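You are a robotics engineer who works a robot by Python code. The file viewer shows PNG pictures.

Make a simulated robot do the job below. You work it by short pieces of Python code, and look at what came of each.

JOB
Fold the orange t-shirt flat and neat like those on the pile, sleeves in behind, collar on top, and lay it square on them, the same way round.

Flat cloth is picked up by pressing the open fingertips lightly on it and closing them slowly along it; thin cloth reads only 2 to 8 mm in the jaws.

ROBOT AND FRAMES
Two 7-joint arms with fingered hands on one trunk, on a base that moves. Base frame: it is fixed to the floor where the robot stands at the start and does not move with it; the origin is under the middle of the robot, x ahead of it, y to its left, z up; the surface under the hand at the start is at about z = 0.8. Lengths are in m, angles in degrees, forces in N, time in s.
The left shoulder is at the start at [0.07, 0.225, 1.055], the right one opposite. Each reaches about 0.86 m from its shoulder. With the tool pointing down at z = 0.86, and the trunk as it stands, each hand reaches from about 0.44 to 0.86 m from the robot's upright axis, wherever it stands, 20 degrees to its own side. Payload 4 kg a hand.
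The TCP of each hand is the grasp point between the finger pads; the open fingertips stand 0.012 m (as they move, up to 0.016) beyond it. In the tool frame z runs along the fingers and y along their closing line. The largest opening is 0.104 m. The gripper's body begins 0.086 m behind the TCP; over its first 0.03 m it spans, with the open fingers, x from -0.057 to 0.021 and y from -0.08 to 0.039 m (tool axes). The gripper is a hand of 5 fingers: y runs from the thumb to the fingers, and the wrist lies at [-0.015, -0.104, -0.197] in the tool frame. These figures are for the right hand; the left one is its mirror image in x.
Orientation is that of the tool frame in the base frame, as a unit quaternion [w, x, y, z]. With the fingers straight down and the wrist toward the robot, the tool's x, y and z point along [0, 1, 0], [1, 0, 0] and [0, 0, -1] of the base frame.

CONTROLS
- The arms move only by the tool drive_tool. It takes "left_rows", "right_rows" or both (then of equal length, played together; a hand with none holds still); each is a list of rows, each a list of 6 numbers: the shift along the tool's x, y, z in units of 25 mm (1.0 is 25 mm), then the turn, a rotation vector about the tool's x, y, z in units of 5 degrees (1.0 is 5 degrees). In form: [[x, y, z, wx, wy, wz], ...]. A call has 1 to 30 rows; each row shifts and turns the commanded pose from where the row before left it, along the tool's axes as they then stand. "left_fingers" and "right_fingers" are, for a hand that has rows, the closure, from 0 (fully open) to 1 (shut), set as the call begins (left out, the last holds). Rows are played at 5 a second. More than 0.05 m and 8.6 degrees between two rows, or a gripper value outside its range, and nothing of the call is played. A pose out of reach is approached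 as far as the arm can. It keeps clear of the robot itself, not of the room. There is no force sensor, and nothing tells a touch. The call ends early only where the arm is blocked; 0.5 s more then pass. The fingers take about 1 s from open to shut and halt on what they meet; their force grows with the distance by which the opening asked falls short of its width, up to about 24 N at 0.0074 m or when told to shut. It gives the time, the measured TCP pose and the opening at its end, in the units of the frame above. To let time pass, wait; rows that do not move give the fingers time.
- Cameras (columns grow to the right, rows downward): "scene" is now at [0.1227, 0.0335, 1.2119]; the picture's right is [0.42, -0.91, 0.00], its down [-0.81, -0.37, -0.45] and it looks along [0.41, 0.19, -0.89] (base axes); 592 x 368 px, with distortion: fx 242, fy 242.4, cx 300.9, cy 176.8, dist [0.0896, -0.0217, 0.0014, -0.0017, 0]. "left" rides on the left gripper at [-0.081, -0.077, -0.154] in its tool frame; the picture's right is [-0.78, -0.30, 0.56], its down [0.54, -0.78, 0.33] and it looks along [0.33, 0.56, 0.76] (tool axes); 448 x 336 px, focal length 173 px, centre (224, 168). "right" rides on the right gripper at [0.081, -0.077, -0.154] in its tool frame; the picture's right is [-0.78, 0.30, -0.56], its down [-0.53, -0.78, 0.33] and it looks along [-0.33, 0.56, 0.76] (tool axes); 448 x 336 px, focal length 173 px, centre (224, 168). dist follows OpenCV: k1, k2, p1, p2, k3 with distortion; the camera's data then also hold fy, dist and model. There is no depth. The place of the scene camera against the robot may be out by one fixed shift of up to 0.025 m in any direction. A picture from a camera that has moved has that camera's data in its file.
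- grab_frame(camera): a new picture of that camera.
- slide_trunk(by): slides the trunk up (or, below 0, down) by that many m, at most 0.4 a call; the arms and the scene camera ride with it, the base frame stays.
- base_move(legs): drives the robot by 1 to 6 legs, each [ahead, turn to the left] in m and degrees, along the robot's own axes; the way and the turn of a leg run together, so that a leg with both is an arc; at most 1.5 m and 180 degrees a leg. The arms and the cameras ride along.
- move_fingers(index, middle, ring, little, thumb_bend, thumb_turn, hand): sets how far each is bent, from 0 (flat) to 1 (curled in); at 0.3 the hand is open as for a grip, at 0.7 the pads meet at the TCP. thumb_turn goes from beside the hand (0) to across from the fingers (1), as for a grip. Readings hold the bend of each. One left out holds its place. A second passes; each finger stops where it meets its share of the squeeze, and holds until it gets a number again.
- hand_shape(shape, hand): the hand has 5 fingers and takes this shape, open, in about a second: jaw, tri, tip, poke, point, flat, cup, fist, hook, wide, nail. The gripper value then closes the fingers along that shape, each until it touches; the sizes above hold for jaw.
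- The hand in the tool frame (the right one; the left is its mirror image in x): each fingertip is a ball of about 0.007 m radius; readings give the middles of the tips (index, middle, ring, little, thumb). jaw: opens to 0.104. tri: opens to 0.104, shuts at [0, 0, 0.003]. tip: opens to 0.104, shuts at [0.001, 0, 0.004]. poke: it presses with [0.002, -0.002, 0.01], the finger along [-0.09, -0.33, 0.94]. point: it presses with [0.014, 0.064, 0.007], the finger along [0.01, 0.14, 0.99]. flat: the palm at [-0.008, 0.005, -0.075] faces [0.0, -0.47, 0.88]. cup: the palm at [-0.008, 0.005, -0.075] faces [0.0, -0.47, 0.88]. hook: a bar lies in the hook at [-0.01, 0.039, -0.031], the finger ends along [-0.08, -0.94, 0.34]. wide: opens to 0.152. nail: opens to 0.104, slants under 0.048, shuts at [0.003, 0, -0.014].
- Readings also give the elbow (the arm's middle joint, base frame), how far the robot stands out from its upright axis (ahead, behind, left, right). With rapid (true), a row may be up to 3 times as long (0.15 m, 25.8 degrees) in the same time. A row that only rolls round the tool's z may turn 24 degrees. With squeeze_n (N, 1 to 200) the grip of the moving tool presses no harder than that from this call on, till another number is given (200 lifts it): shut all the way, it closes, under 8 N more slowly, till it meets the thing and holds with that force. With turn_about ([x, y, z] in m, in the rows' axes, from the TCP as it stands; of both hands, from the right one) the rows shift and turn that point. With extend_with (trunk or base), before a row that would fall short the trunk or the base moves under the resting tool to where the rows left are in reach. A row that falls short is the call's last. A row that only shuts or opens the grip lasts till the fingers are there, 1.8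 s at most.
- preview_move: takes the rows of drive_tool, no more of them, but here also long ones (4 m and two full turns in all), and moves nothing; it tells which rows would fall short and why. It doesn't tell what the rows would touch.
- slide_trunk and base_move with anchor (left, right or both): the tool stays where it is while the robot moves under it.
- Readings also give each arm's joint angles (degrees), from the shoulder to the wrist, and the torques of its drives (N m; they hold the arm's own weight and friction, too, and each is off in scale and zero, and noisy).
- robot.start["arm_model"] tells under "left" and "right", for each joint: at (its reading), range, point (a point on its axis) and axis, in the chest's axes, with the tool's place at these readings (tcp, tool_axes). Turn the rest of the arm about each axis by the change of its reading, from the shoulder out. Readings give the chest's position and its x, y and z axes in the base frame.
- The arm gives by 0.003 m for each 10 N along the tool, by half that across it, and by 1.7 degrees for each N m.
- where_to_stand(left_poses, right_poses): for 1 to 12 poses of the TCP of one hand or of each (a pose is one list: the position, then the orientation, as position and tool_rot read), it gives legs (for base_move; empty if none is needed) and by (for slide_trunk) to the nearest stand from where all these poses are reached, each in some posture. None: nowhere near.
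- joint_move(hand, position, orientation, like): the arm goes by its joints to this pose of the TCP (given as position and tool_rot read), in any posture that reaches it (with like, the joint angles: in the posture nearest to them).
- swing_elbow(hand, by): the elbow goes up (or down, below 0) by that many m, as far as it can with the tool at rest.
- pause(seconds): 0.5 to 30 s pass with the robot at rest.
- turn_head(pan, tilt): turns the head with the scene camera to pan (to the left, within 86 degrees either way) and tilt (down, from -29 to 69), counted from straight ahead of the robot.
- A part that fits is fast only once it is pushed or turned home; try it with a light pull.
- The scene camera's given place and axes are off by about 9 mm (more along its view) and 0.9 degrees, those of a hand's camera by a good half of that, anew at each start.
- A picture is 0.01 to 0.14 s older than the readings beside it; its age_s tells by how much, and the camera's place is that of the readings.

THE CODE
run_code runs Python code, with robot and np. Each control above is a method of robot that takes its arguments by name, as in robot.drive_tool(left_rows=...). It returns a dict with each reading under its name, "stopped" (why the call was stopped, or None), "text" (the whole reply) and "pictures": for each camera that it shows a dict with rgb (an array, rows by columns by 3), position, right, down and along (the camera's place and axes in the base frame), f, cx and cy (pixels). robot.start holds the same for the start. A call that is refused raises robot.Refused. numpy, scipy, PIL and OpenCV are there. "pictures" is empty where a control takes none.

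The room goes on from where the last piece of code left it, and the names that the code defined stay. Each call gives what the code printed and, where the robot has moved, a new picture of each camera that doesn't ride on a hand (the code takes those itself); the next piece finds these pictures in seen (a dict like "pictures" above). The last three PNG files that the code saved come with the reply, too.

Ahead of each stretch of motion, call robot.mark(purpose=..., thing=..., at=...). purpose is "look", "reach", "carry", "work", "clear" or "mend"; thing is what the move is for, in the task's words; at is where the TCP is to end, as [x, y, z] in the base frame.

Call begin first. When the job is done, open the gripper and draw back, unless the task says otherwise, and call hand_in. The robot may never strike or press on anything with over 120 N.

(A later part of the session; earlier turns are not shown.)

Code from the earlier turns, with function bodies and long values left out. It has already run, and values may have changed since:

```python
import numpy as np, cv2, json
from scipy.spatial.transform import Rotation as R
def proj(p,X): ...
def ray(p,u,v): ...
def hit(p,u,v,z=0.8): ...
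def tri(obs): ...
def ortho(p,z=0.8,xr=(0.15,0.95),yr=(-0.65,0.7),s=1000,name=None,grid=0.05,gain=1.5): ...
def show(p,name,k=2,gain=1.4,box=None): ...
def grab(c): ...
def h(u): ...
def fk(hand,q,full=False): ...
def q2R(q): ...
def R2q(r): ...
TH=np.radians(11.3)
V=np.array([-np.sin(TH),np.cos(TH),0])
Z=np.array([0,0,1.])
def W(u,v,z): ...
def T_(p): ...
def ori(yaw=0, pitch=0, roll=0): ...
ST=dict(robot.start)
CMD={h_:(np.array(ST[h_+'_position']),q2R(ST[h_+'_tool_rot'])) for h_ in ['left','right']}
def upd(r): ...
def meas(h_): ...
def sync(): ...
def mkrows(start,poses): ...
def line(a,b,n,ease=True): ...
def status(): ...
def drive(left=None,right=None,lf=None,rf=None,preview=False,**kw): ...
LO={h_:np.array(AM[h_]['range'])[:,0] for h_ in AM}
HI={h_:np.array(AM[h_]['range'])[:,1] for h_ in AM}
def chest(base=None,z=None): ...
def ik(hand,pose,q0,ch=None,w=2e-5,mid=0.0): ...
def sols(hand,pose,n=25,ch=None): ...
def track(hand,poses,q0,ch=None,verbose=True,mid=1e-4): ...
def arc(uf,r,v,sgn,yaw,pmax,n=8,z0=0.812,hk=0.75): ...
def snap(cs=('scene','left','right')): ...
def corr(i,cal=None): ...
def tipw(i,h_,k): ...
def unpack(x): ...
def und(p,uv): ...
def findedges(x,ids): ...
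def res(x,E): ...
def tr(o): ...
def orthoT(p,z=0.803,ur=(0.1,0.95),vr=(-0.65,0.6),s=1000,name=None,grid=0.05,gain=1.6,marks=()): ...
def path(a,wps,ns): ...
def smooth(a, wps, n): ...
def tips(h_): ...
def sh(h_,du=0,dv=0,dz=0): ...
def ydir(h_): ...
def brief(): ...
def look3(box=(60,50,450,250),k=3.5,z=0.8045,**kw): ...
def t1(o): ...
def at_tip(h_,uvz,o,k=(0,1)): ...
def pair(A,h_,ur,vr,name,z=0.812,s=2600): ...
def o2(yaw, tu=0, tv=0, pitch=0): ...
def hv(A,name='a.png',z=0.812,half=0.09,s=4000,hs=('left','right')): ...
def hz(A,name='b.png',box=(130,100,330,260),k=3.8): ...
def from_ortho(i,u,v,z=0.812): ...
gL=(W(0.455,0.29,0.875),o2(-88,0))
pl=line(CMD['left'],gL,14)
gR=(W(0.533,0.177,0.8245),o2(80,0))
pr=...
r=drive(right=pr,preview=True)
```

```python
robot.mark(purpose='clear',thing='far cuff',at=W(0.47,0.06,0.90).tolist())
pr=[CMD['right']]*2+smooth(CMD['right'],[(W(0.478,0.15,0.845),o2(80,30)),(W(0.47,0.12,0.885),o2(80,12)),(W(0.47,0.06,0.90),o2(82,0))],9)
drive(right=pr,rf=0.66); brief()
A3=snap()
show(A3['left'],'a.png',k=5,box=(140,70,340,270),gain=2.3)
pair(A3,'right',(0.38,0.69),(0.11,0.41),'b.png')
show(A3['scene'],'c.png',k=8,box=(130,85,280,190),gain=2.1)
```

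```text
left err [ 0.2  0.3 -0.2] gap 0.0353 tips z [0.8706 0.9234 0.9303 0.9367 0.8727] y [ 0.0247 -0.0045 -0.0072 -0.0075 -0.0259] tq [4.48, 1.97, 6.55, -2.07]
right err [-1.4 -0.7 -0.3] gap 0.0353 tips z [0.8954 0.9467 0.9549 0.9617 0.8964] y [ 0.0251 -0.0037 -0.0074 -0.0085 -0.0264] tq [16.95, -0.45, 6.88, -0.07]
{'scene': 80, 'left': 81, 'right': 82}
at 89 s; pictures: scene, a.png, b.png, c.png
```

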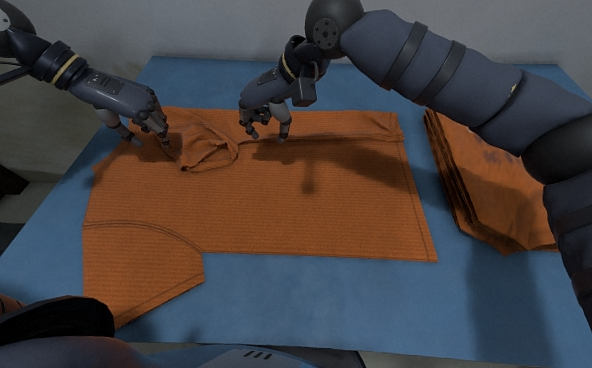

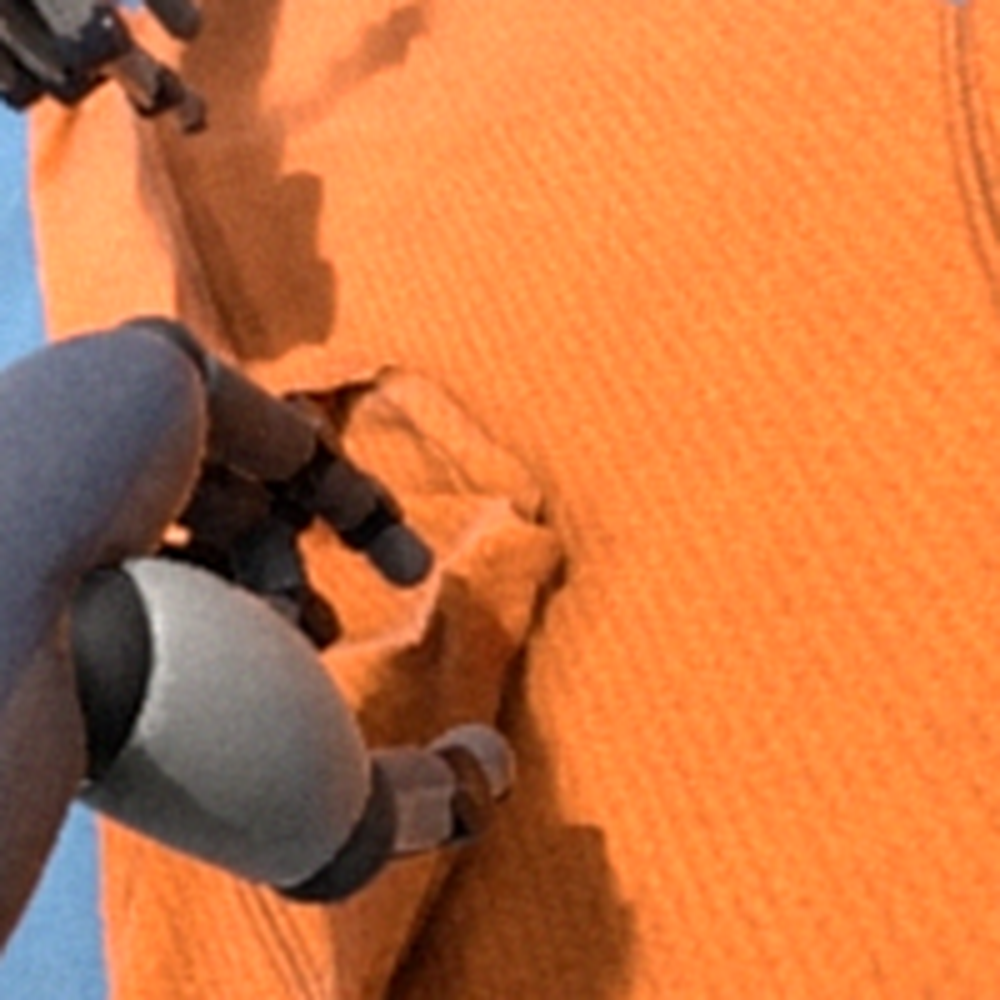

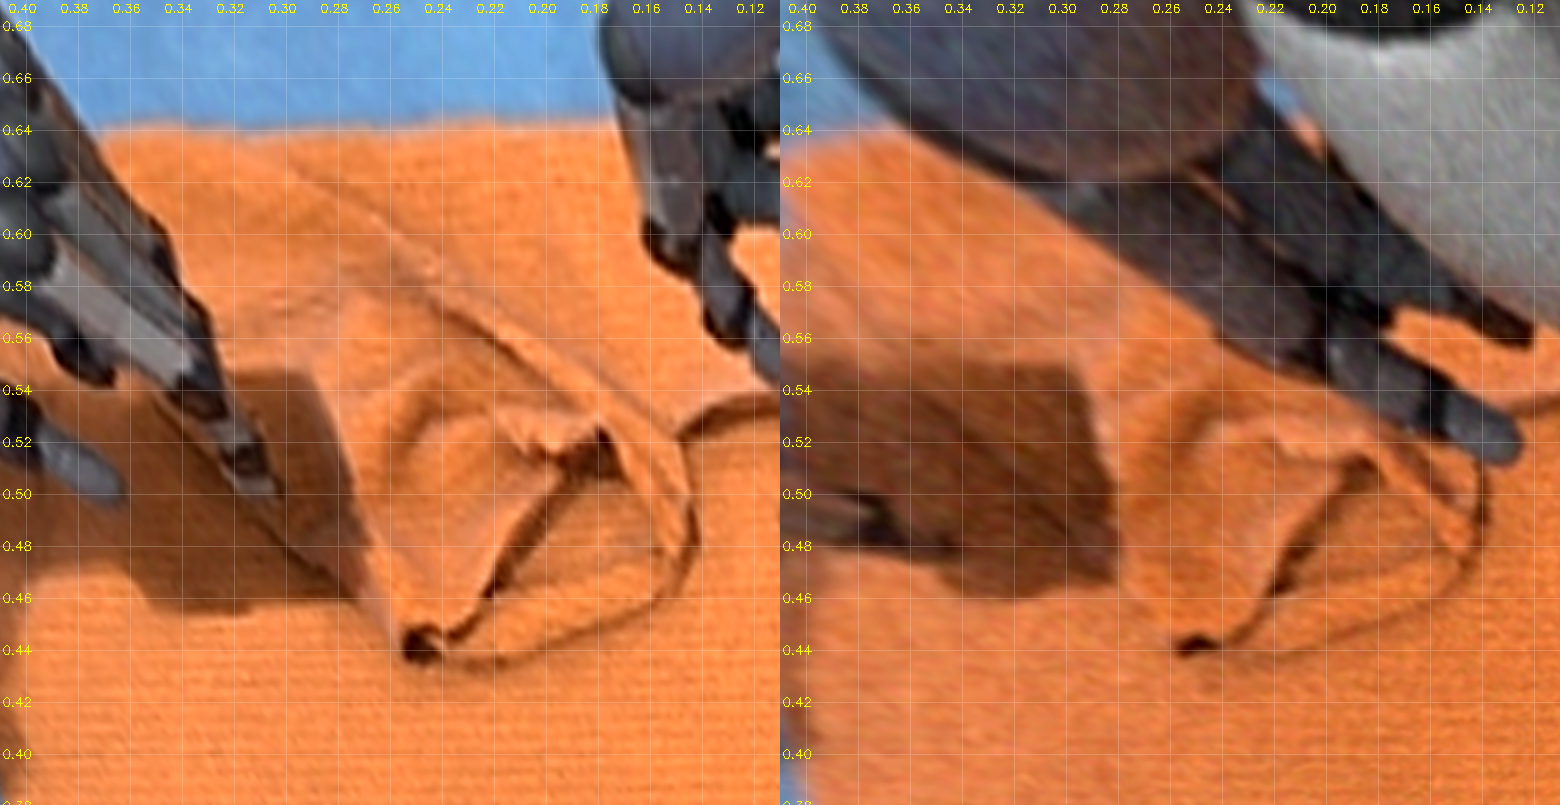

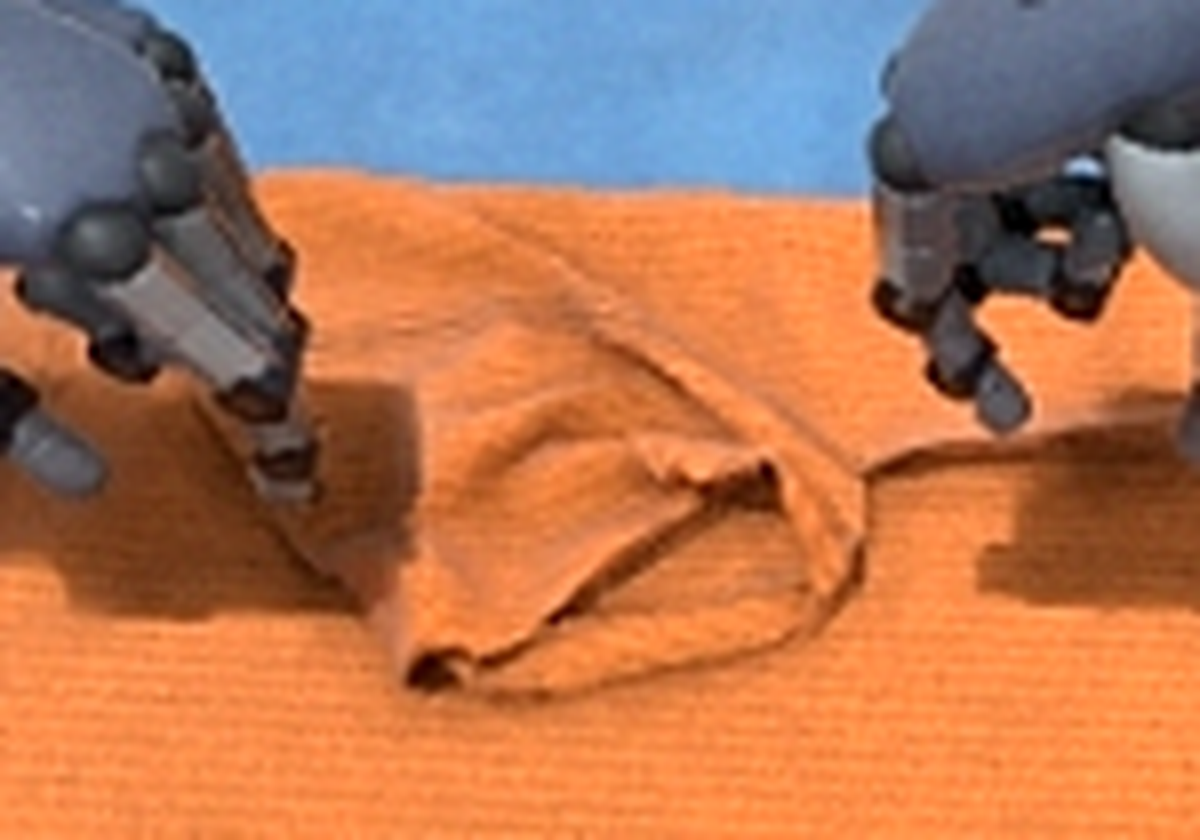

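```python
def chT(u,v,hd,z=1.055):
    p=W(u,v,0); return chest((p[0],p[1],np.degrees(TH)+hd),z)
def best(hand,pose,ch,seeds=None,mid=2e-3):
    b=None
    for q0 in seeds or [[85,50,-85,95,90,-55,0],[60,80,-80,120,100,-50,-50 if hand=='left' else 50],[90,20,-90,60,90,-50,-40]]:
        q,e,el=ik(hand,pose,q0,ch,w=2e-6)
        m=np.min(np.minimum(q-LO[hand],HI[hand]-q))
        if b is None or (round(e,3),-m)<(round(b[1],3),-b[3]): b=(q,e,el,m)
    return b
for ub in [-0.28,-0.22,-0.16]:
  print('base',ub)
  for nm,hd,p in [('L start','left',(W(0.152,0.263,0.813),o2(-97,35))),('L start20','left',(W(0.152,0.263,0.813),o2(-97,20))),('L mid','left',(W(0.33,0.26,1.0),o2(-90,10))),('R start','right',(W(0.30,-0.238,0.813),o2(80,35))),('R mid','right',(W(0.39,-0.238,0.89),o2(80,0)))]:
    q,e,el,m=best(hd,p,chT(ub,0,0)); print('  ',nm,q.round(0),round(e,3),T_(el).round(2))
for ub in [-0.06,0.0]:
  print('base',ub)
  for nm,hd,p in [('L mid','left',(W(0.42,0.26,1.0),o2(-90,0))),('L end','left',(W(0.585,0.26,0.83),o2(-85,-20))),('L end30','left',(W(0.585,0.26,0.83),o2(-85,-32))),('R end','right',(W(0.48,-0.238,0.822),o2(90,-35)))]:
    q,e,el,m=best(hd,p,chT(ub,0,0)); print('  ',nm,q.round(0),round(e,3),T_(el).round(2))
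```

```text
base -0.28
   L start [ 83.  88. -96. 129.  99. -36. -77.] 0.0 [-0.18  0.55  1.05]
   L start20 [ 83.  81. -92. 120. 110. -51. -74.] 0.0 [-0.14  0.55  1.05]
   L mid [101.  46. -83.  66. 122. -85. -69.] 0.0 [0.03 0.45 1.1 ]
   R start [ 77.  67. -89. 105.  97. -29. -62.] 0.0 [-0.07 -0.52  1.02]
   R mid [ 92.  32. -86.  44. 122. -81. -70.] 0.0 [ 0.08 -0.38  1.06]
base -0.22
   L start [ 83.  98. -99. 139.  96. -35. -77.] 0.0 [-0.18  0.55  1.06]
   L start20 [ 89.  90. -99. 132. 107. -49. -72.] 0.0 [-0.13  0.55  1.05]
   L mid [104.  57. -85.  84. 124. -80. -63.] 0.0 [0.04 0.49 1.1 ]
   R start [ 80.  75. -94. 118.  88. -26. -53.] 0.0 [-0.05 -0.54  1.04]
   R mid [ 92.  46. -88.  69. 122. -74. -60.] 0.0 [ 0.09 -0.45  1.07]
base -0.16
   L start [ 146.  131. -144.  141.   94.  -74.  -86.] 0.024 [-0.19  0.48  0.88]
   L start20 [ 132.  107. -138.  141.  100.  -62.  -70.] 0.002 [-0.14  0.54  0.99]
   L mid [101.  65. -79.  99. 123. -81. -56.] 0.0 [0.06 0.52 1.09]
   R start [ 81.  84. -99. 129.  79. -24. -46.] 0.0 [-0.04 -0.55  1.04]
   R mid [ 91.  56. -86.  87. 119. -71. -52.] 0.0 [ 0.11 -0.49  1.06]
base -0.06
   L mid [102.  62. -81.  93. 127. -87. -53.] 0.0 [0.18 0.51 1.09]
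   L end [  86.   16.  -73.    7.  109. -103.  -83.] 0.016 [0.33 0.3  1.04]
   L end30 [  87.   16. -103.    7.  138. -105.  -78.] 0.043 [0.33 0.29 1.03]
   R end [  82.   31.  -90.   42.  133. -105.  -64.] 0.0 [ 0.3  -0.38  1.02]
base 0.0
   L mid [102.  70. -78. 106. 129. -86. -47.] 0.0 [0.2  0.53 1.09]
   L end [ 85.  35. -87.  45. 126. -94. -68.] 0.0 [0.35 0.4  1.03]
   L end30 [  86.   16. -118.    7.  154. -112.  -79.] 0.001 [0.39 0.3  1.02]
   R end [ 81.  45. -88.  68. 133. -96. -56.] 0.0 [ 0.31 -0.44  1.02]
at 89 s; pictures: none, as the robot has not moved
```

```python
robot.mark(purpose='reach',thing='near sleeve and near hem corner of the orange t-shirt',at=W(0.165,0.39,0.875).tolist())
r=upd(robot.base_move(legs=[[-0.22,12.2]])); print(r['stopped']); 
upd(robot.turn_head(pan=3,tilt=47)); sync(); status()
print(T_(ST['chest position']),np.degrees(np.arctan2(ST['chest axes'][0][1],ST['chest axes'][0][0])))
A3=snap(); show(A3['scene'],'a.png',gain=1.7); show(A3['left'],'b.png',gain=1.8)
orthoT(corr(A3['scene']['id']),z=0.8045,name='c.png',ur=(0.05,0.95))
```

```text
None
left uvz [0.1682 0.3992 0.8744] err mm [0. 0. 0.] rot err 0.0 gap 0.0353 bend [0.56, 0.93, 0.95, 0.96, 0.56, 1.0]
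    q [81.7, 91.9, -78.9, 109.8, 123.6, -74.0, -62.7] tq [4.84, 1.87, 6.62, -2.15, 0.74, 0.41, -0.01]
right uvz [0.2297 0.1767 0.8997] err mm [0. 0. 0.] rot err 0.0 gap 0.0353 bend [0.56, 0.93, 0.95, 0.96, 0.58, 1.0]
    q [84.4, 7.2, -75.9, 88.9, 92.7, -67.2, -13.9] tq [17.7, -0.1, 6.43, 0.13, 0.22, 0.65, 0.05]
clock 92.3 stopped None base [-0.216, -0.0247, 11.9] chest z 1.0551
[-0.21628043  0.02047625  1.0551    ] 12.005516373397235
{'scene': 83, 'left': 84, 'right': 85}
at 92 s; pictures: scene, a.png, b.png, c.png
```

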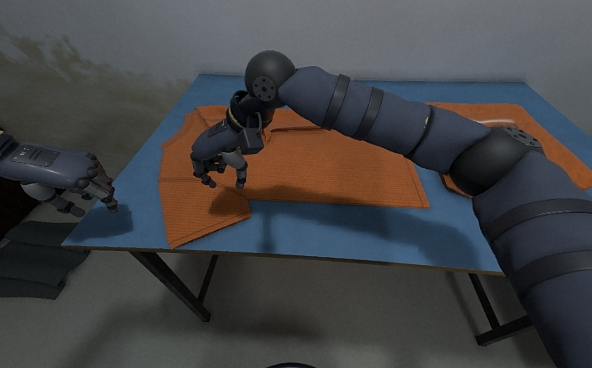

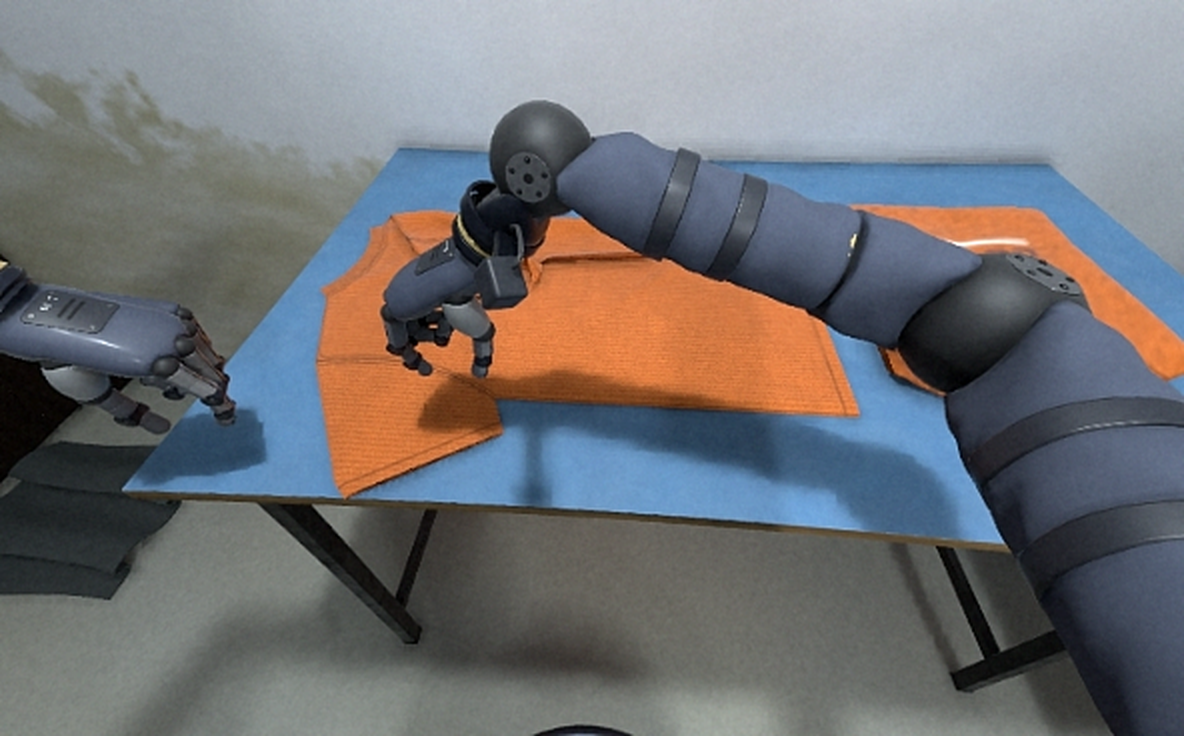

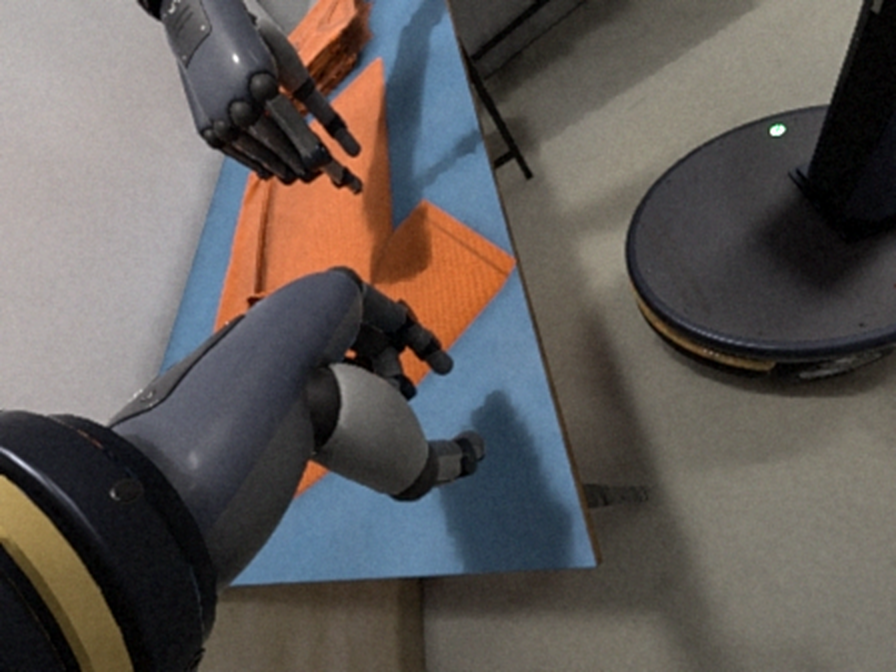

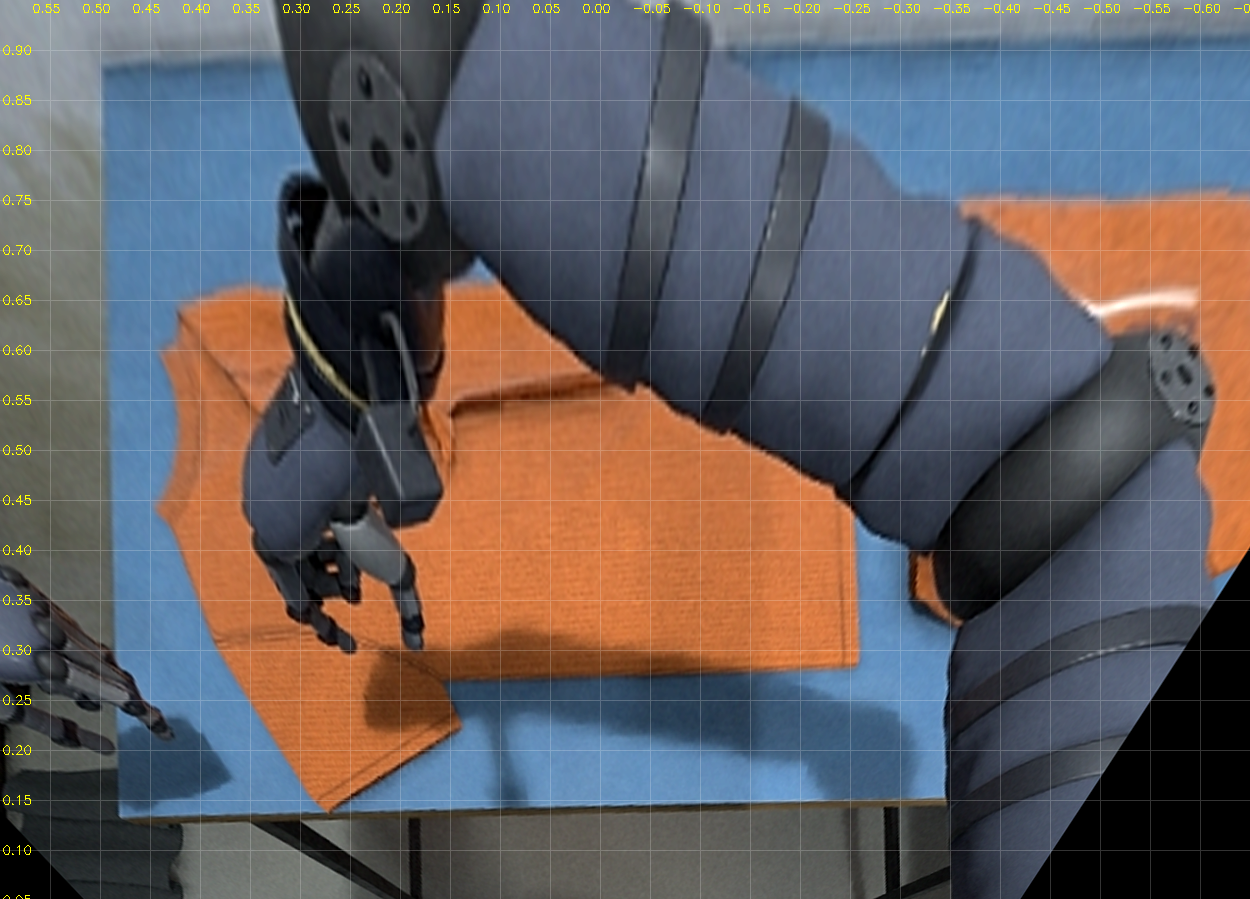

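```python
ps=corr(83)
print('feet',T_(hit(ps,207,321,0)).round(2),T_(hit(ps,477,344,0)).round(2),T_(hit(ps,217,256,0)).round(2))
def oc(yaw,tilt):
    # tilt about the closing line; tilt>0: fingers point away from me (for yaw near +-90)
    o=ori(yaw); y=o.apply([0,1,0]); s=-np.sign(y@V)
    return R.from_rotvec(s*y*np.radians(tilt))*o
gL=(W(0.160,0.267,0.842),oc(-100,30)); gR=(W(0.296,-0.232,0.842),oc(108,32))
print(T_(gL[1].apply([0,0,1])),T_(gR[1].apply([0,0,1])))
pl=smooth(CMD['left'],[(W(0.162,0.30,0.868),oc(-95,22)),gL],15); pr=smooth(CMD['right'],[(W(0.28,-0.15,0.89),oc(102,24)),gR],15)
r=drive(left=pl,right=pr,preview=True)
if 'short' not in r['text']:
    robot.mark(purpose='reach',thing='near sleeve and near hem corner of the orange t-shirt',at=gL[0].tolist())
    drive(left=pl,right=pr,lf=0.73,rf=0.72); status()
    A3=snap(); hv(A3,z=0.8045); print(tips('left').round(4),tips('right').round(4))
    orthoT(corr(A3['scene']['id']),z=0.8045,name='c.png',ur=(0.05,0.95))
```

```text
feet [0.19 0.44 0.  ] [ 0.22 -0.72  0.  ] [0.48 0.49 0.  ]
[ 0.49240388 -0.08682409 -0.8660254 ] [ 0.50398317  0.16375406 -0.8480481 ]
every row is in reach
left fingertips at the last pose, as now bent (base frame): [[0.107, 0.267, 0.839], [0.088, 0.296, 0.888], [0.098, 0.299, 0.902], [0.104, 0.3, 0.914], [0.105, 0.318, 0.84]]
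right fingertips at the last pose, as now bent (base frame): [[0.325, -0.147, 0.839], [0.322, -0.182, 0.887], [0.332, -0.18, 0.903], [0.337, -0.178, 0.914], [0.35, -0.192, 0.84]]
left uvz [0.1598 0.2668 0.8421] err mm [-0.2 -0.2  0.1] rot err 0.38 gap 0.0281 bend [0.59, 0.93, 0.95, 0.96, 0.6, 1.0]
    q [75.1, 92.4, -82.9, 135.1, 110.3, -43.7, -79.9] tq [3.87, 2.54, 5.32, -1.65, 0.57, 0.7, -0.03]
right uvz [ 0.2959 -0.2327  0.8429] err mm [-0.1 -0.7  0.9] rot err 0.21 gap 0.031 bend [0.58, 0.93, 0.95, 0.96, 0.59, 1.0]
    q [59.4, 71.5, -59.4, 106.3, 114.8, -59.0, -94.7] tq [12.22, 5.04, 6.04, 0.91, 0.49, 0.42, 0.12]
clock 95.9 stopped None base [-0.216, -0.0247, 11.9] chest z 1.054
{'scene': 86, 'left': 87, 'right': 88}
[[0.1573 0.2458 0.8382]
 [0.1447 0.2739 0.8889]
 [0.1553 0.2752 0.9028]
 [0.1637 0.2743 0.9144]
 [0.1657 0.2878 0.8393]] [[ 0.2908 -0.2116  0.8396]
 [ 0.28   -0.2419  0.8873]
 [ 0.2905 -0.2421  0.9029]
 [ 0.2962 -0.2414  0.9143]
 [ 0.3048 -0.2542  0.8399]]
at 96 s; pictures: scene, a.png, c.png
```

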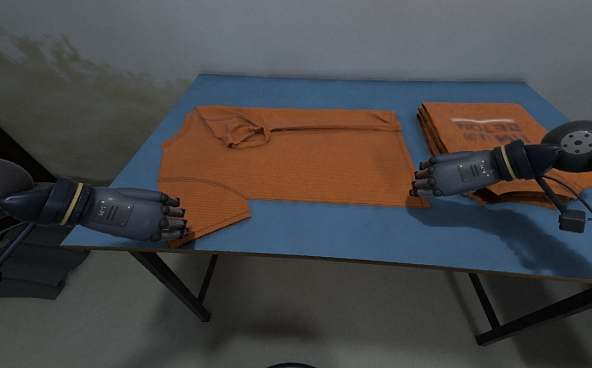

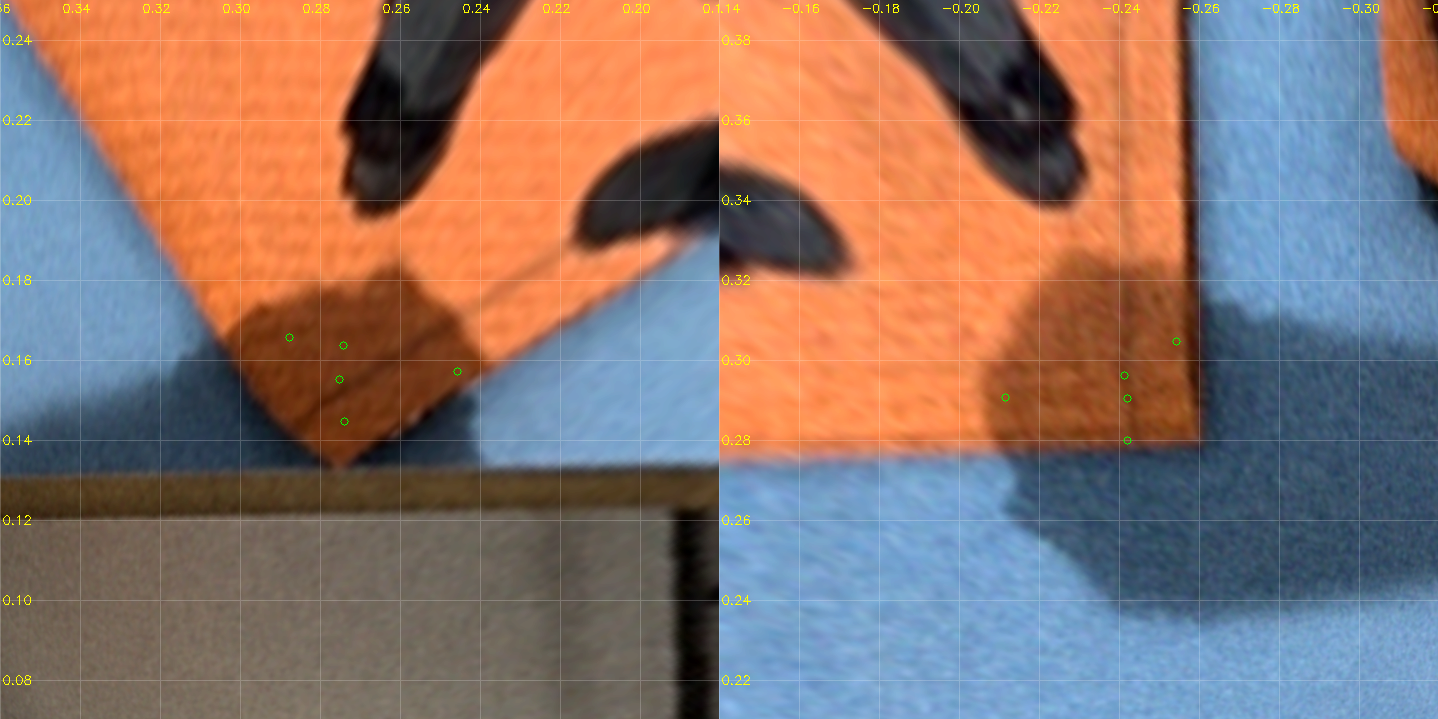

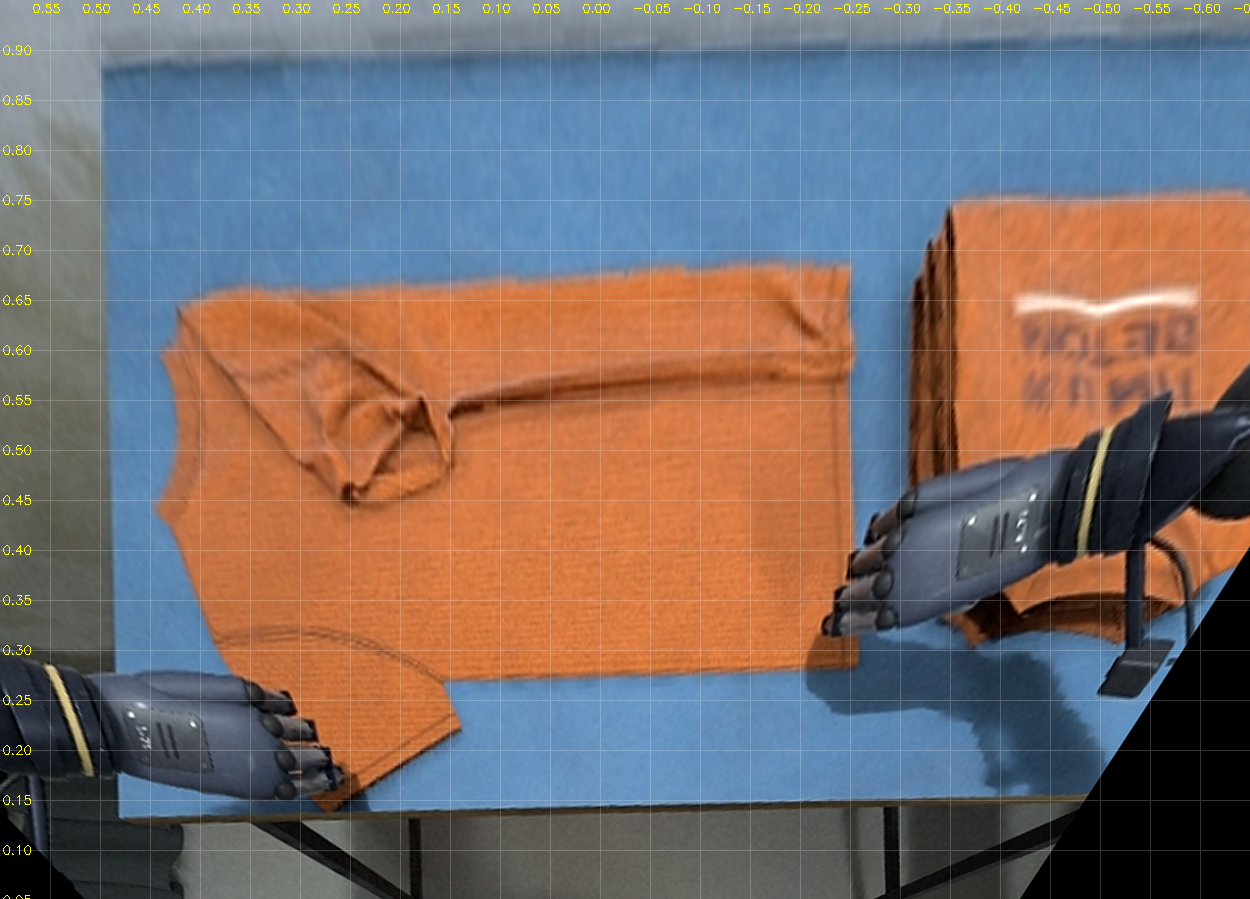

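```python
gL=(W(0.1565,0.271,0.8120),oc(-100,30)); gR=(W(0.2945,-0.2315,0.8115),oc(108,32))
drive(left=line(CMD['left'],gL,5),right=line(CMD['right'],gR,5)); brief()
A3=snap(('left','right')); hz(A3,'a.png')
```

```text
left err [-0.5 -0.9  0.7] gap 0.0281 tips z [0.8088 0.8593 0.8733 0.885  0.8099] y [ 0.0211 -0.0045 -0.0077 -0.0083 -0.0217] tq [3.67, 3.74, 4.89, -1.02]
right err [ 0.1 -0.1  0.7] gap 0.0311 tips z [0.8089 0.8566 0.8722 0.8836 0.8092] y [ 0.0217 -0.004  -0.0074 -0.0085 -0.0232] tq [11.09, 6.12, 5.6, 0.85]
{'left': 89, 'right': 90}
at 97 s; pictures: scene, a.png
```

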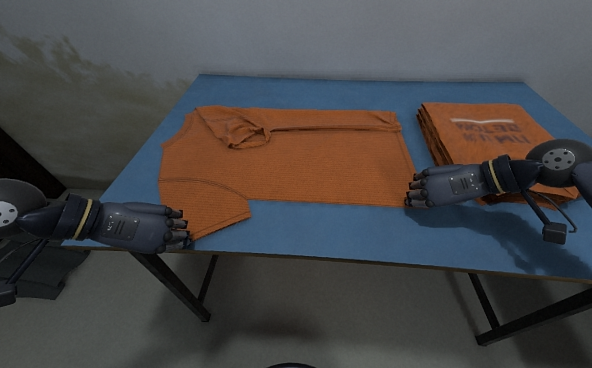

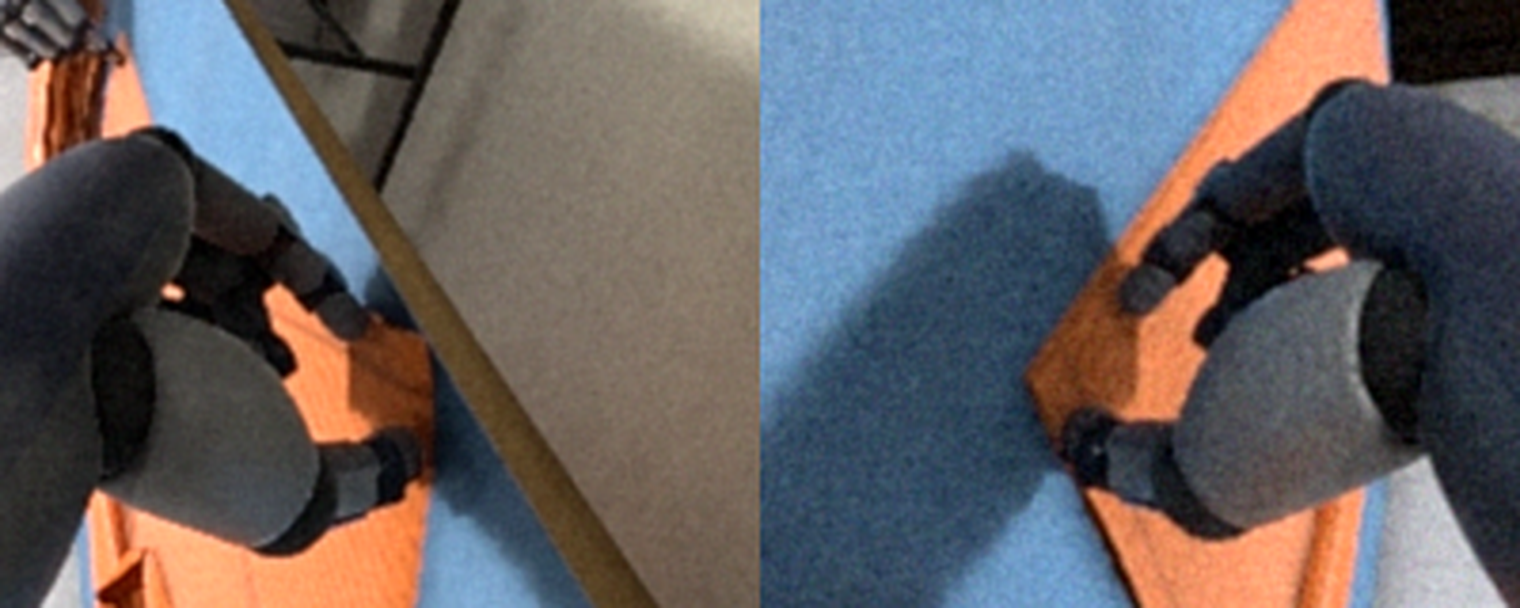

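```python
robot.mark(purpose='work',thing='pinch the near sleeve and near hem corner',at=CMD['left'][0].tolist())
pl=[sh('left',dz=-0.0006)]*5; pr=line(sh('right',dz=-0.0005),(CMD['right'][0]+0.008*ydir('right')-0.0005*Z,CMD['right'][1]),4,ease=False); pr.append(pr[-1])
drive(left=pl,right=pr,lf=1,rf=1,squeeze_n=7); brief(); print(ST['left_fingertips'][0],ST['left_fingertips'][4],ST['right_fingertips'][0],ST['right_fingertips'][4])
A3=snap(('left','right')); hz(A3,'a.png')
```

```text
left err [-1.3 -1.1  1.9] gap 0.0 tips z [0.8086 0.8599 0.8739 0.8856 0.8086] y [ 0.0087 -0.0045 -0.0077 -0.0083 -0.0077] tq [2.52, 3.7, 3.89, -1.32]
right err [-0.5  0.1  1.5] gap 0.0 tips z [0.808  0.8569 0.8725 0.8839 0.8097] y [ 0.0097 -0.004  -0.0074 -0.0085 -0.0079] tq [10.48, 6.54, 5.13, 0.42]
[-0.0006, 0.0087, 0.0051] [-0.0007, -0.0077, 0.005] [0.0008, 0.0097, 0.0048] [-0.0013, -0.0079, 0.0042]
{'left': 91, 'right': 92}
at 99 s; pictures: scene, a.png
```

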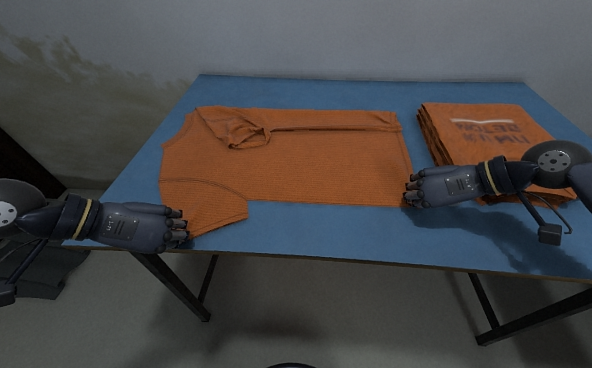

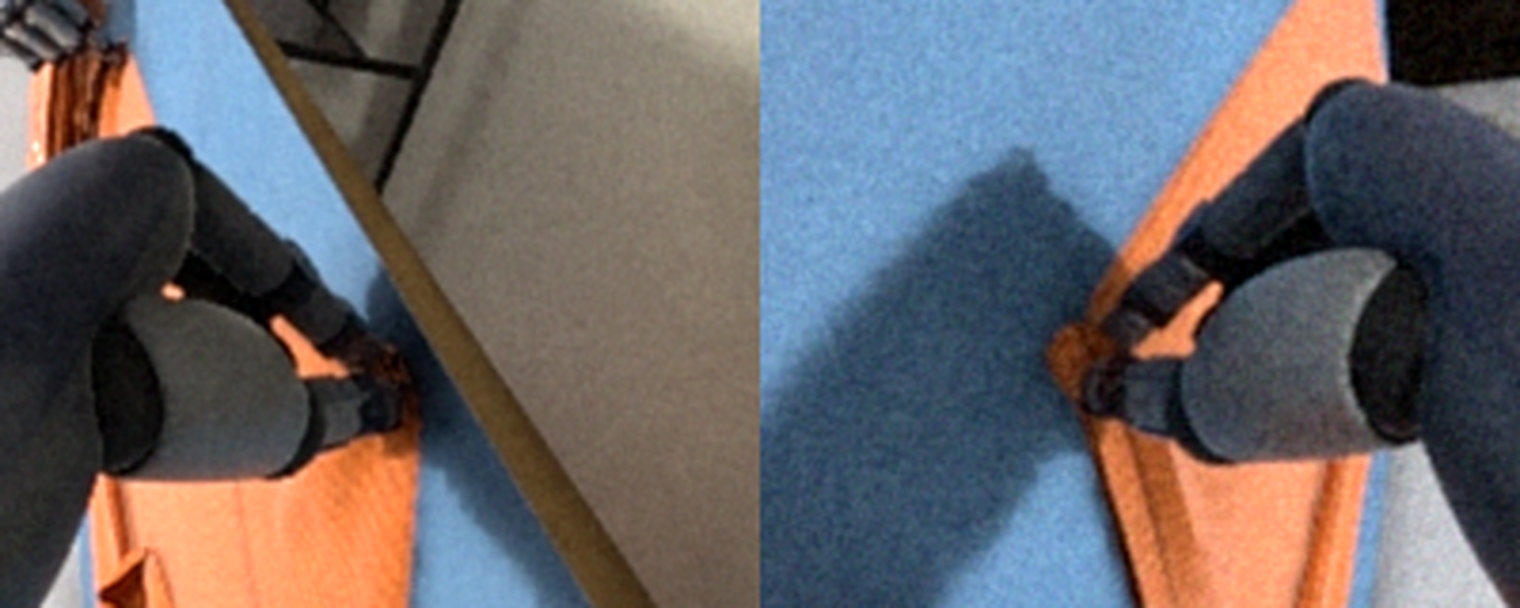

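```python
def aL(a,r=0.193,v=0.265,tilt=0,yaw=-97): return (W(0.370-r*np.cos(np.radians(a)),v,0.812+r*np.sin(np.radians(a))),oc(yaw,tilt))
def aR(a,r=0.086,v=-0.224,tilt=0,yaw=102): return (W(0.389-r*np.cos(np.radians(a)),v,0.812+r*np.sin(np.radians(a))),oc(yaw,tilt))
pl=smooth(CMD['left'],[aL(8,0.205,0.268,30,-100),aL(30,tilt=24),aL(50,tilt=16),aL(68,tilt=10,yaw=-95)],14)
pr=smooth(CMD['right'],[aR(12,0.092,tilt=32,yaw=108),aR(35,tilt=24),aR(58,tilt=16),aR(78,tilt=8,yaw=98)],14)
r=drive(left=pl,right=pr,preview=True)
if 'short' not in r['text']:
    robot.mark(purpose='work',thing='fold the near side of the orange t-shirt in',at=pl[-1][0].tolist())
    drive(left=pl,right=pr,squeeze_n=9); brief()
    A3=look3(box=(60,30,470,260),k=3.2)
```

```text
every row is in reach
left fingertips at the last pose, as now bent (base frame): [[0.239, 0.31, 0.986], [0.239, 0.321, 1.043], [0.253, 0.325, 1.054], [0.263, 0.327, 1.062], [0.24, 0.324, 0.988]]
right fingertips at the last pose, as now bent (base frame): [[0.405, -0.14, 0.892], [0.411, -0.151, 0.946], [0.426, -0.149, 0.956], [0.436, -0.146, 0.963], [0.412, -0.155, 0.893]]
left err [-0.7 -0.7  0.7] gap 0.0 tips z [0.9862 1.0513 1.0613 1.0679 0.9876] y [ 0.0058 -0.0017 -0.004  -0.0045 -0.0077] tq [10.36, -0.57, 6.87, -2.39]
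right err [-0.2 -0.   0.8] gap 0.0 tips z [0.8919 0.9559 0.9647 0.9716 0.893 ] y [ 0.0065 -0.0015 -0.0053 -0.0056 -0.0079] tq [17.09, 2.53, 5.96, 0.79]
{'scene': 93, 'left': 94, 'right': 95}
at 103 s; pictures: scene, a.png, b.png, c.png
```

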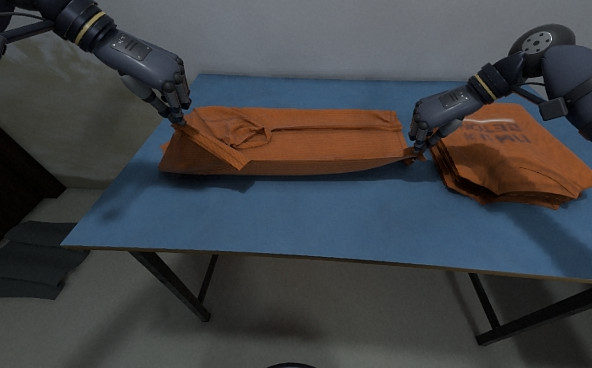

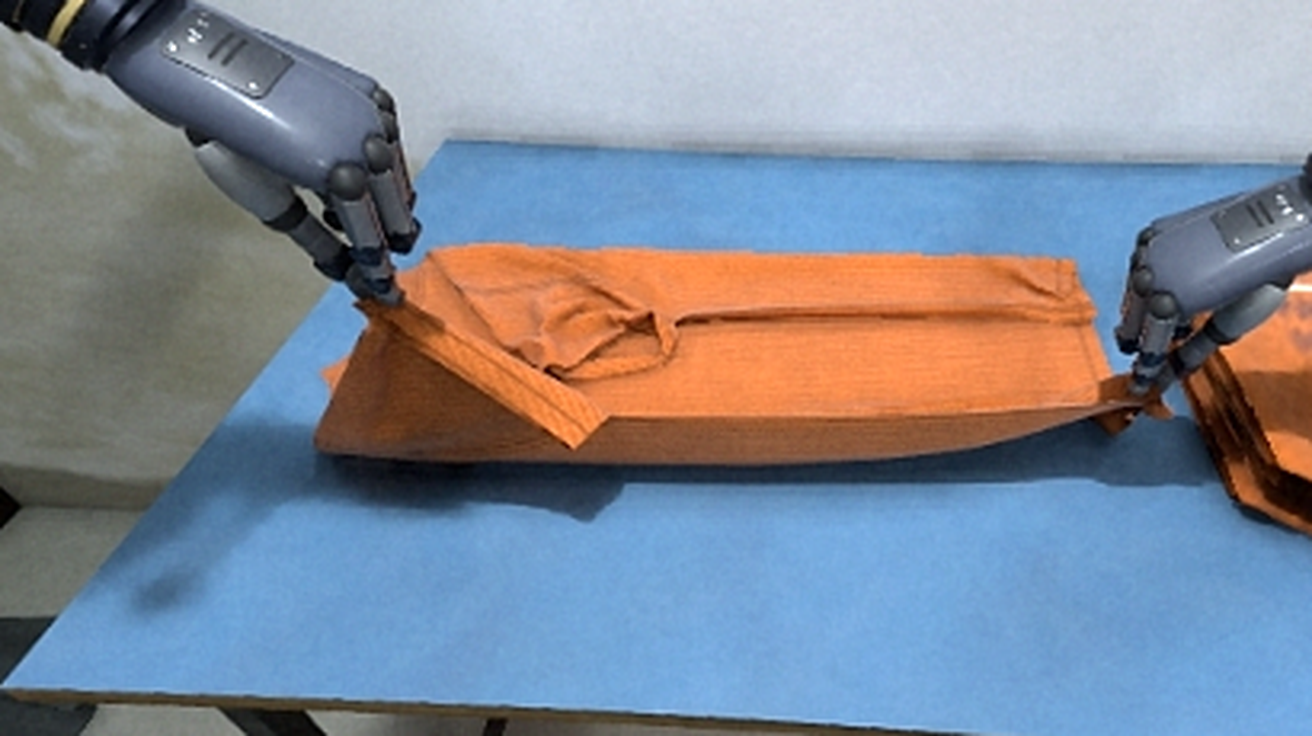

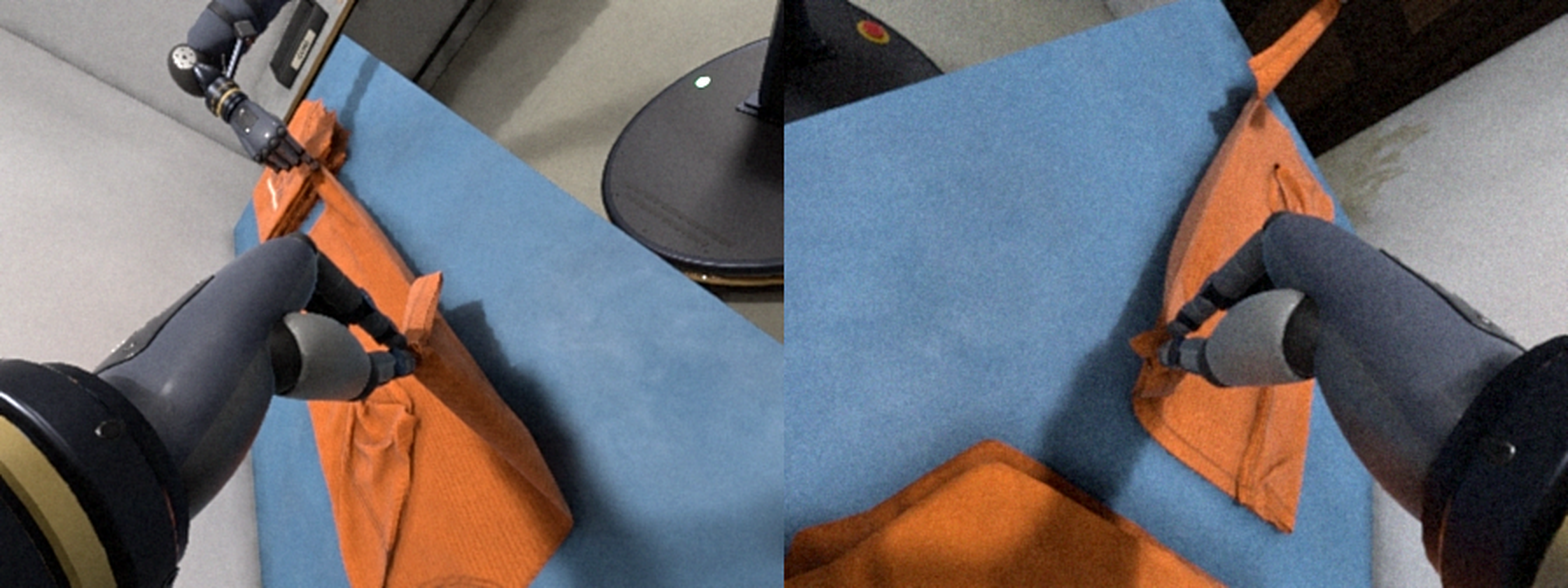

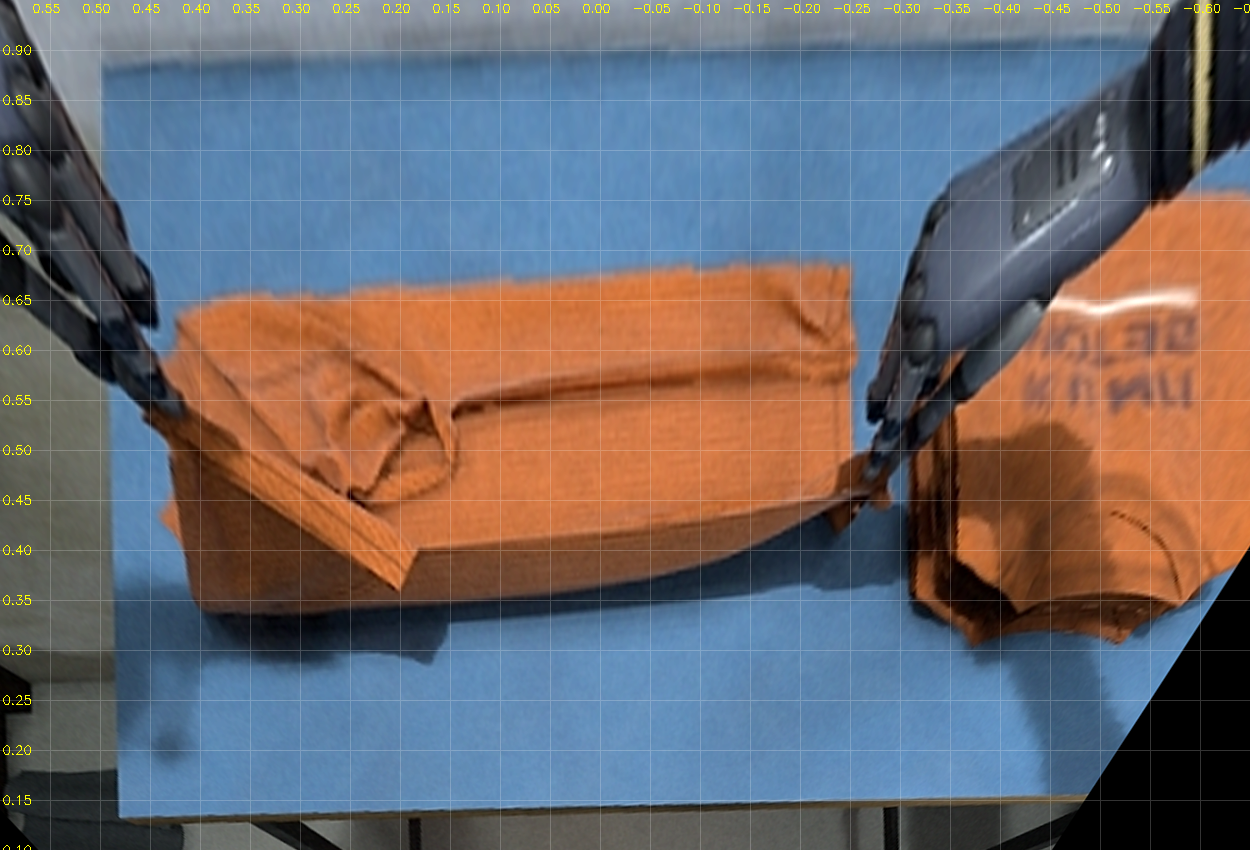

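```python
robot.mark(purpose='work',thing='fold the near side of the orange t-shirt in',at=CMD['left'][0].tolist())
r=upd(robot.base_move(legs=[[0.195,0]],anchor='both')); print(r['stopped']); status(); sync()
upd(robot.turn_head(pan=3,tilt=56))
print(T_(ST['chest position']))
pl=smooth(CMD['left'],[aL(90,tilt=0,yaw=-92),aL(112,tilt=-12,yaw=-88),aL(135,r=0.19,v=0.263,tilt=-20,yaw=-84)],12)
pr=smooth(CMD['right'],[aR(100,tilt=-5,yaw=94),aR(120,tilt=-18,yaw=88),aR(140,tilt=-26,yaw=84)],12)
r=drive(left=pl,right=pr,preview=True)
if 'short' not in r['text']:
    robot.mark(purpose='work',thing='fold the near side of the orange t-shirt in',at=pl[-1][0].tolist())
    drive(left=pl,right=pr); brief()
A3=look3(box=(60,50,490,280),k=3.2)
```

```text
None
left uvz [0.297  0.2635 0.9913] err mm [-0.7 -1.5  0.4] rot err 0.23 gap 0.0 bend [0.66, 1.0, 1.0, 1.0, 0.7, 1.0]
    q [96.1, 85.1, -66.4, 131.4, 130.5, -78.4, -46.7] tq [4.02, -1.55, 4.51, -4.19, 0.5, 0.66, 0.01]
right uvz [ 0.3699 -0.2254  0.897 ] err mm [-1.2 -1.4  0.9] rot err 0.26 gap 0.0 bend [0.65, 1.0, 1.0, 1.0, 0.7, 1.0]
    q [70.1, 78.6, -60.4, 121.5, 118.5, -73.8, -59.5] tq [9.43, 4.1, 5.14, -1.08, 0.48, 0.38, 0.01]
clock 107.5 stopped None base [-0.0236, 0.0174, 11.9] chest z 1.0555
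[-0.02194927  0.02233382  1.0555    ]
every row is in reach
left fingertips at the last pose, as now bent (base frame): [[0.443, 0.35, 0.942], [0.47, 0.367, 0.999], [0.486, 0.374, 1.0], [0.498, 0.379, 1.001], [0.44, 0.364, 0.943]]
right fingertips at the last pose, as now bent (base frame): [[0.486, -0.124, 0.863], [0.524, -0.129, 0.916], [0.541, -0.131, 0.915], [0.554, -0.131, 0.914], [0.49, -0.139, 0.863]]
left err [0.3 0.3 0.2] gap 0.0 tips z [0.942  0.9995 1.0003 1.0008 0.9425] y [ 0.0058 -0.0017 -0.004  -0.0045 -0.0077] tq [13.62, -0.58, 6.26, -1.73]
right err [-0.   0.1 -0.2] gap 0.0 tips z [0.8628 0.9157 0.9149 0.9143 0.8627] y [ 0.0065 -0.0015 -0.0053 -0.0056 -0.0079] tq [16.29, 3.45, 5.97, 0.75]
{'scene': 96, 'left': 97, 'right': 98}
at 112 s; pictures: scene, a.png, b.png, c.png
```

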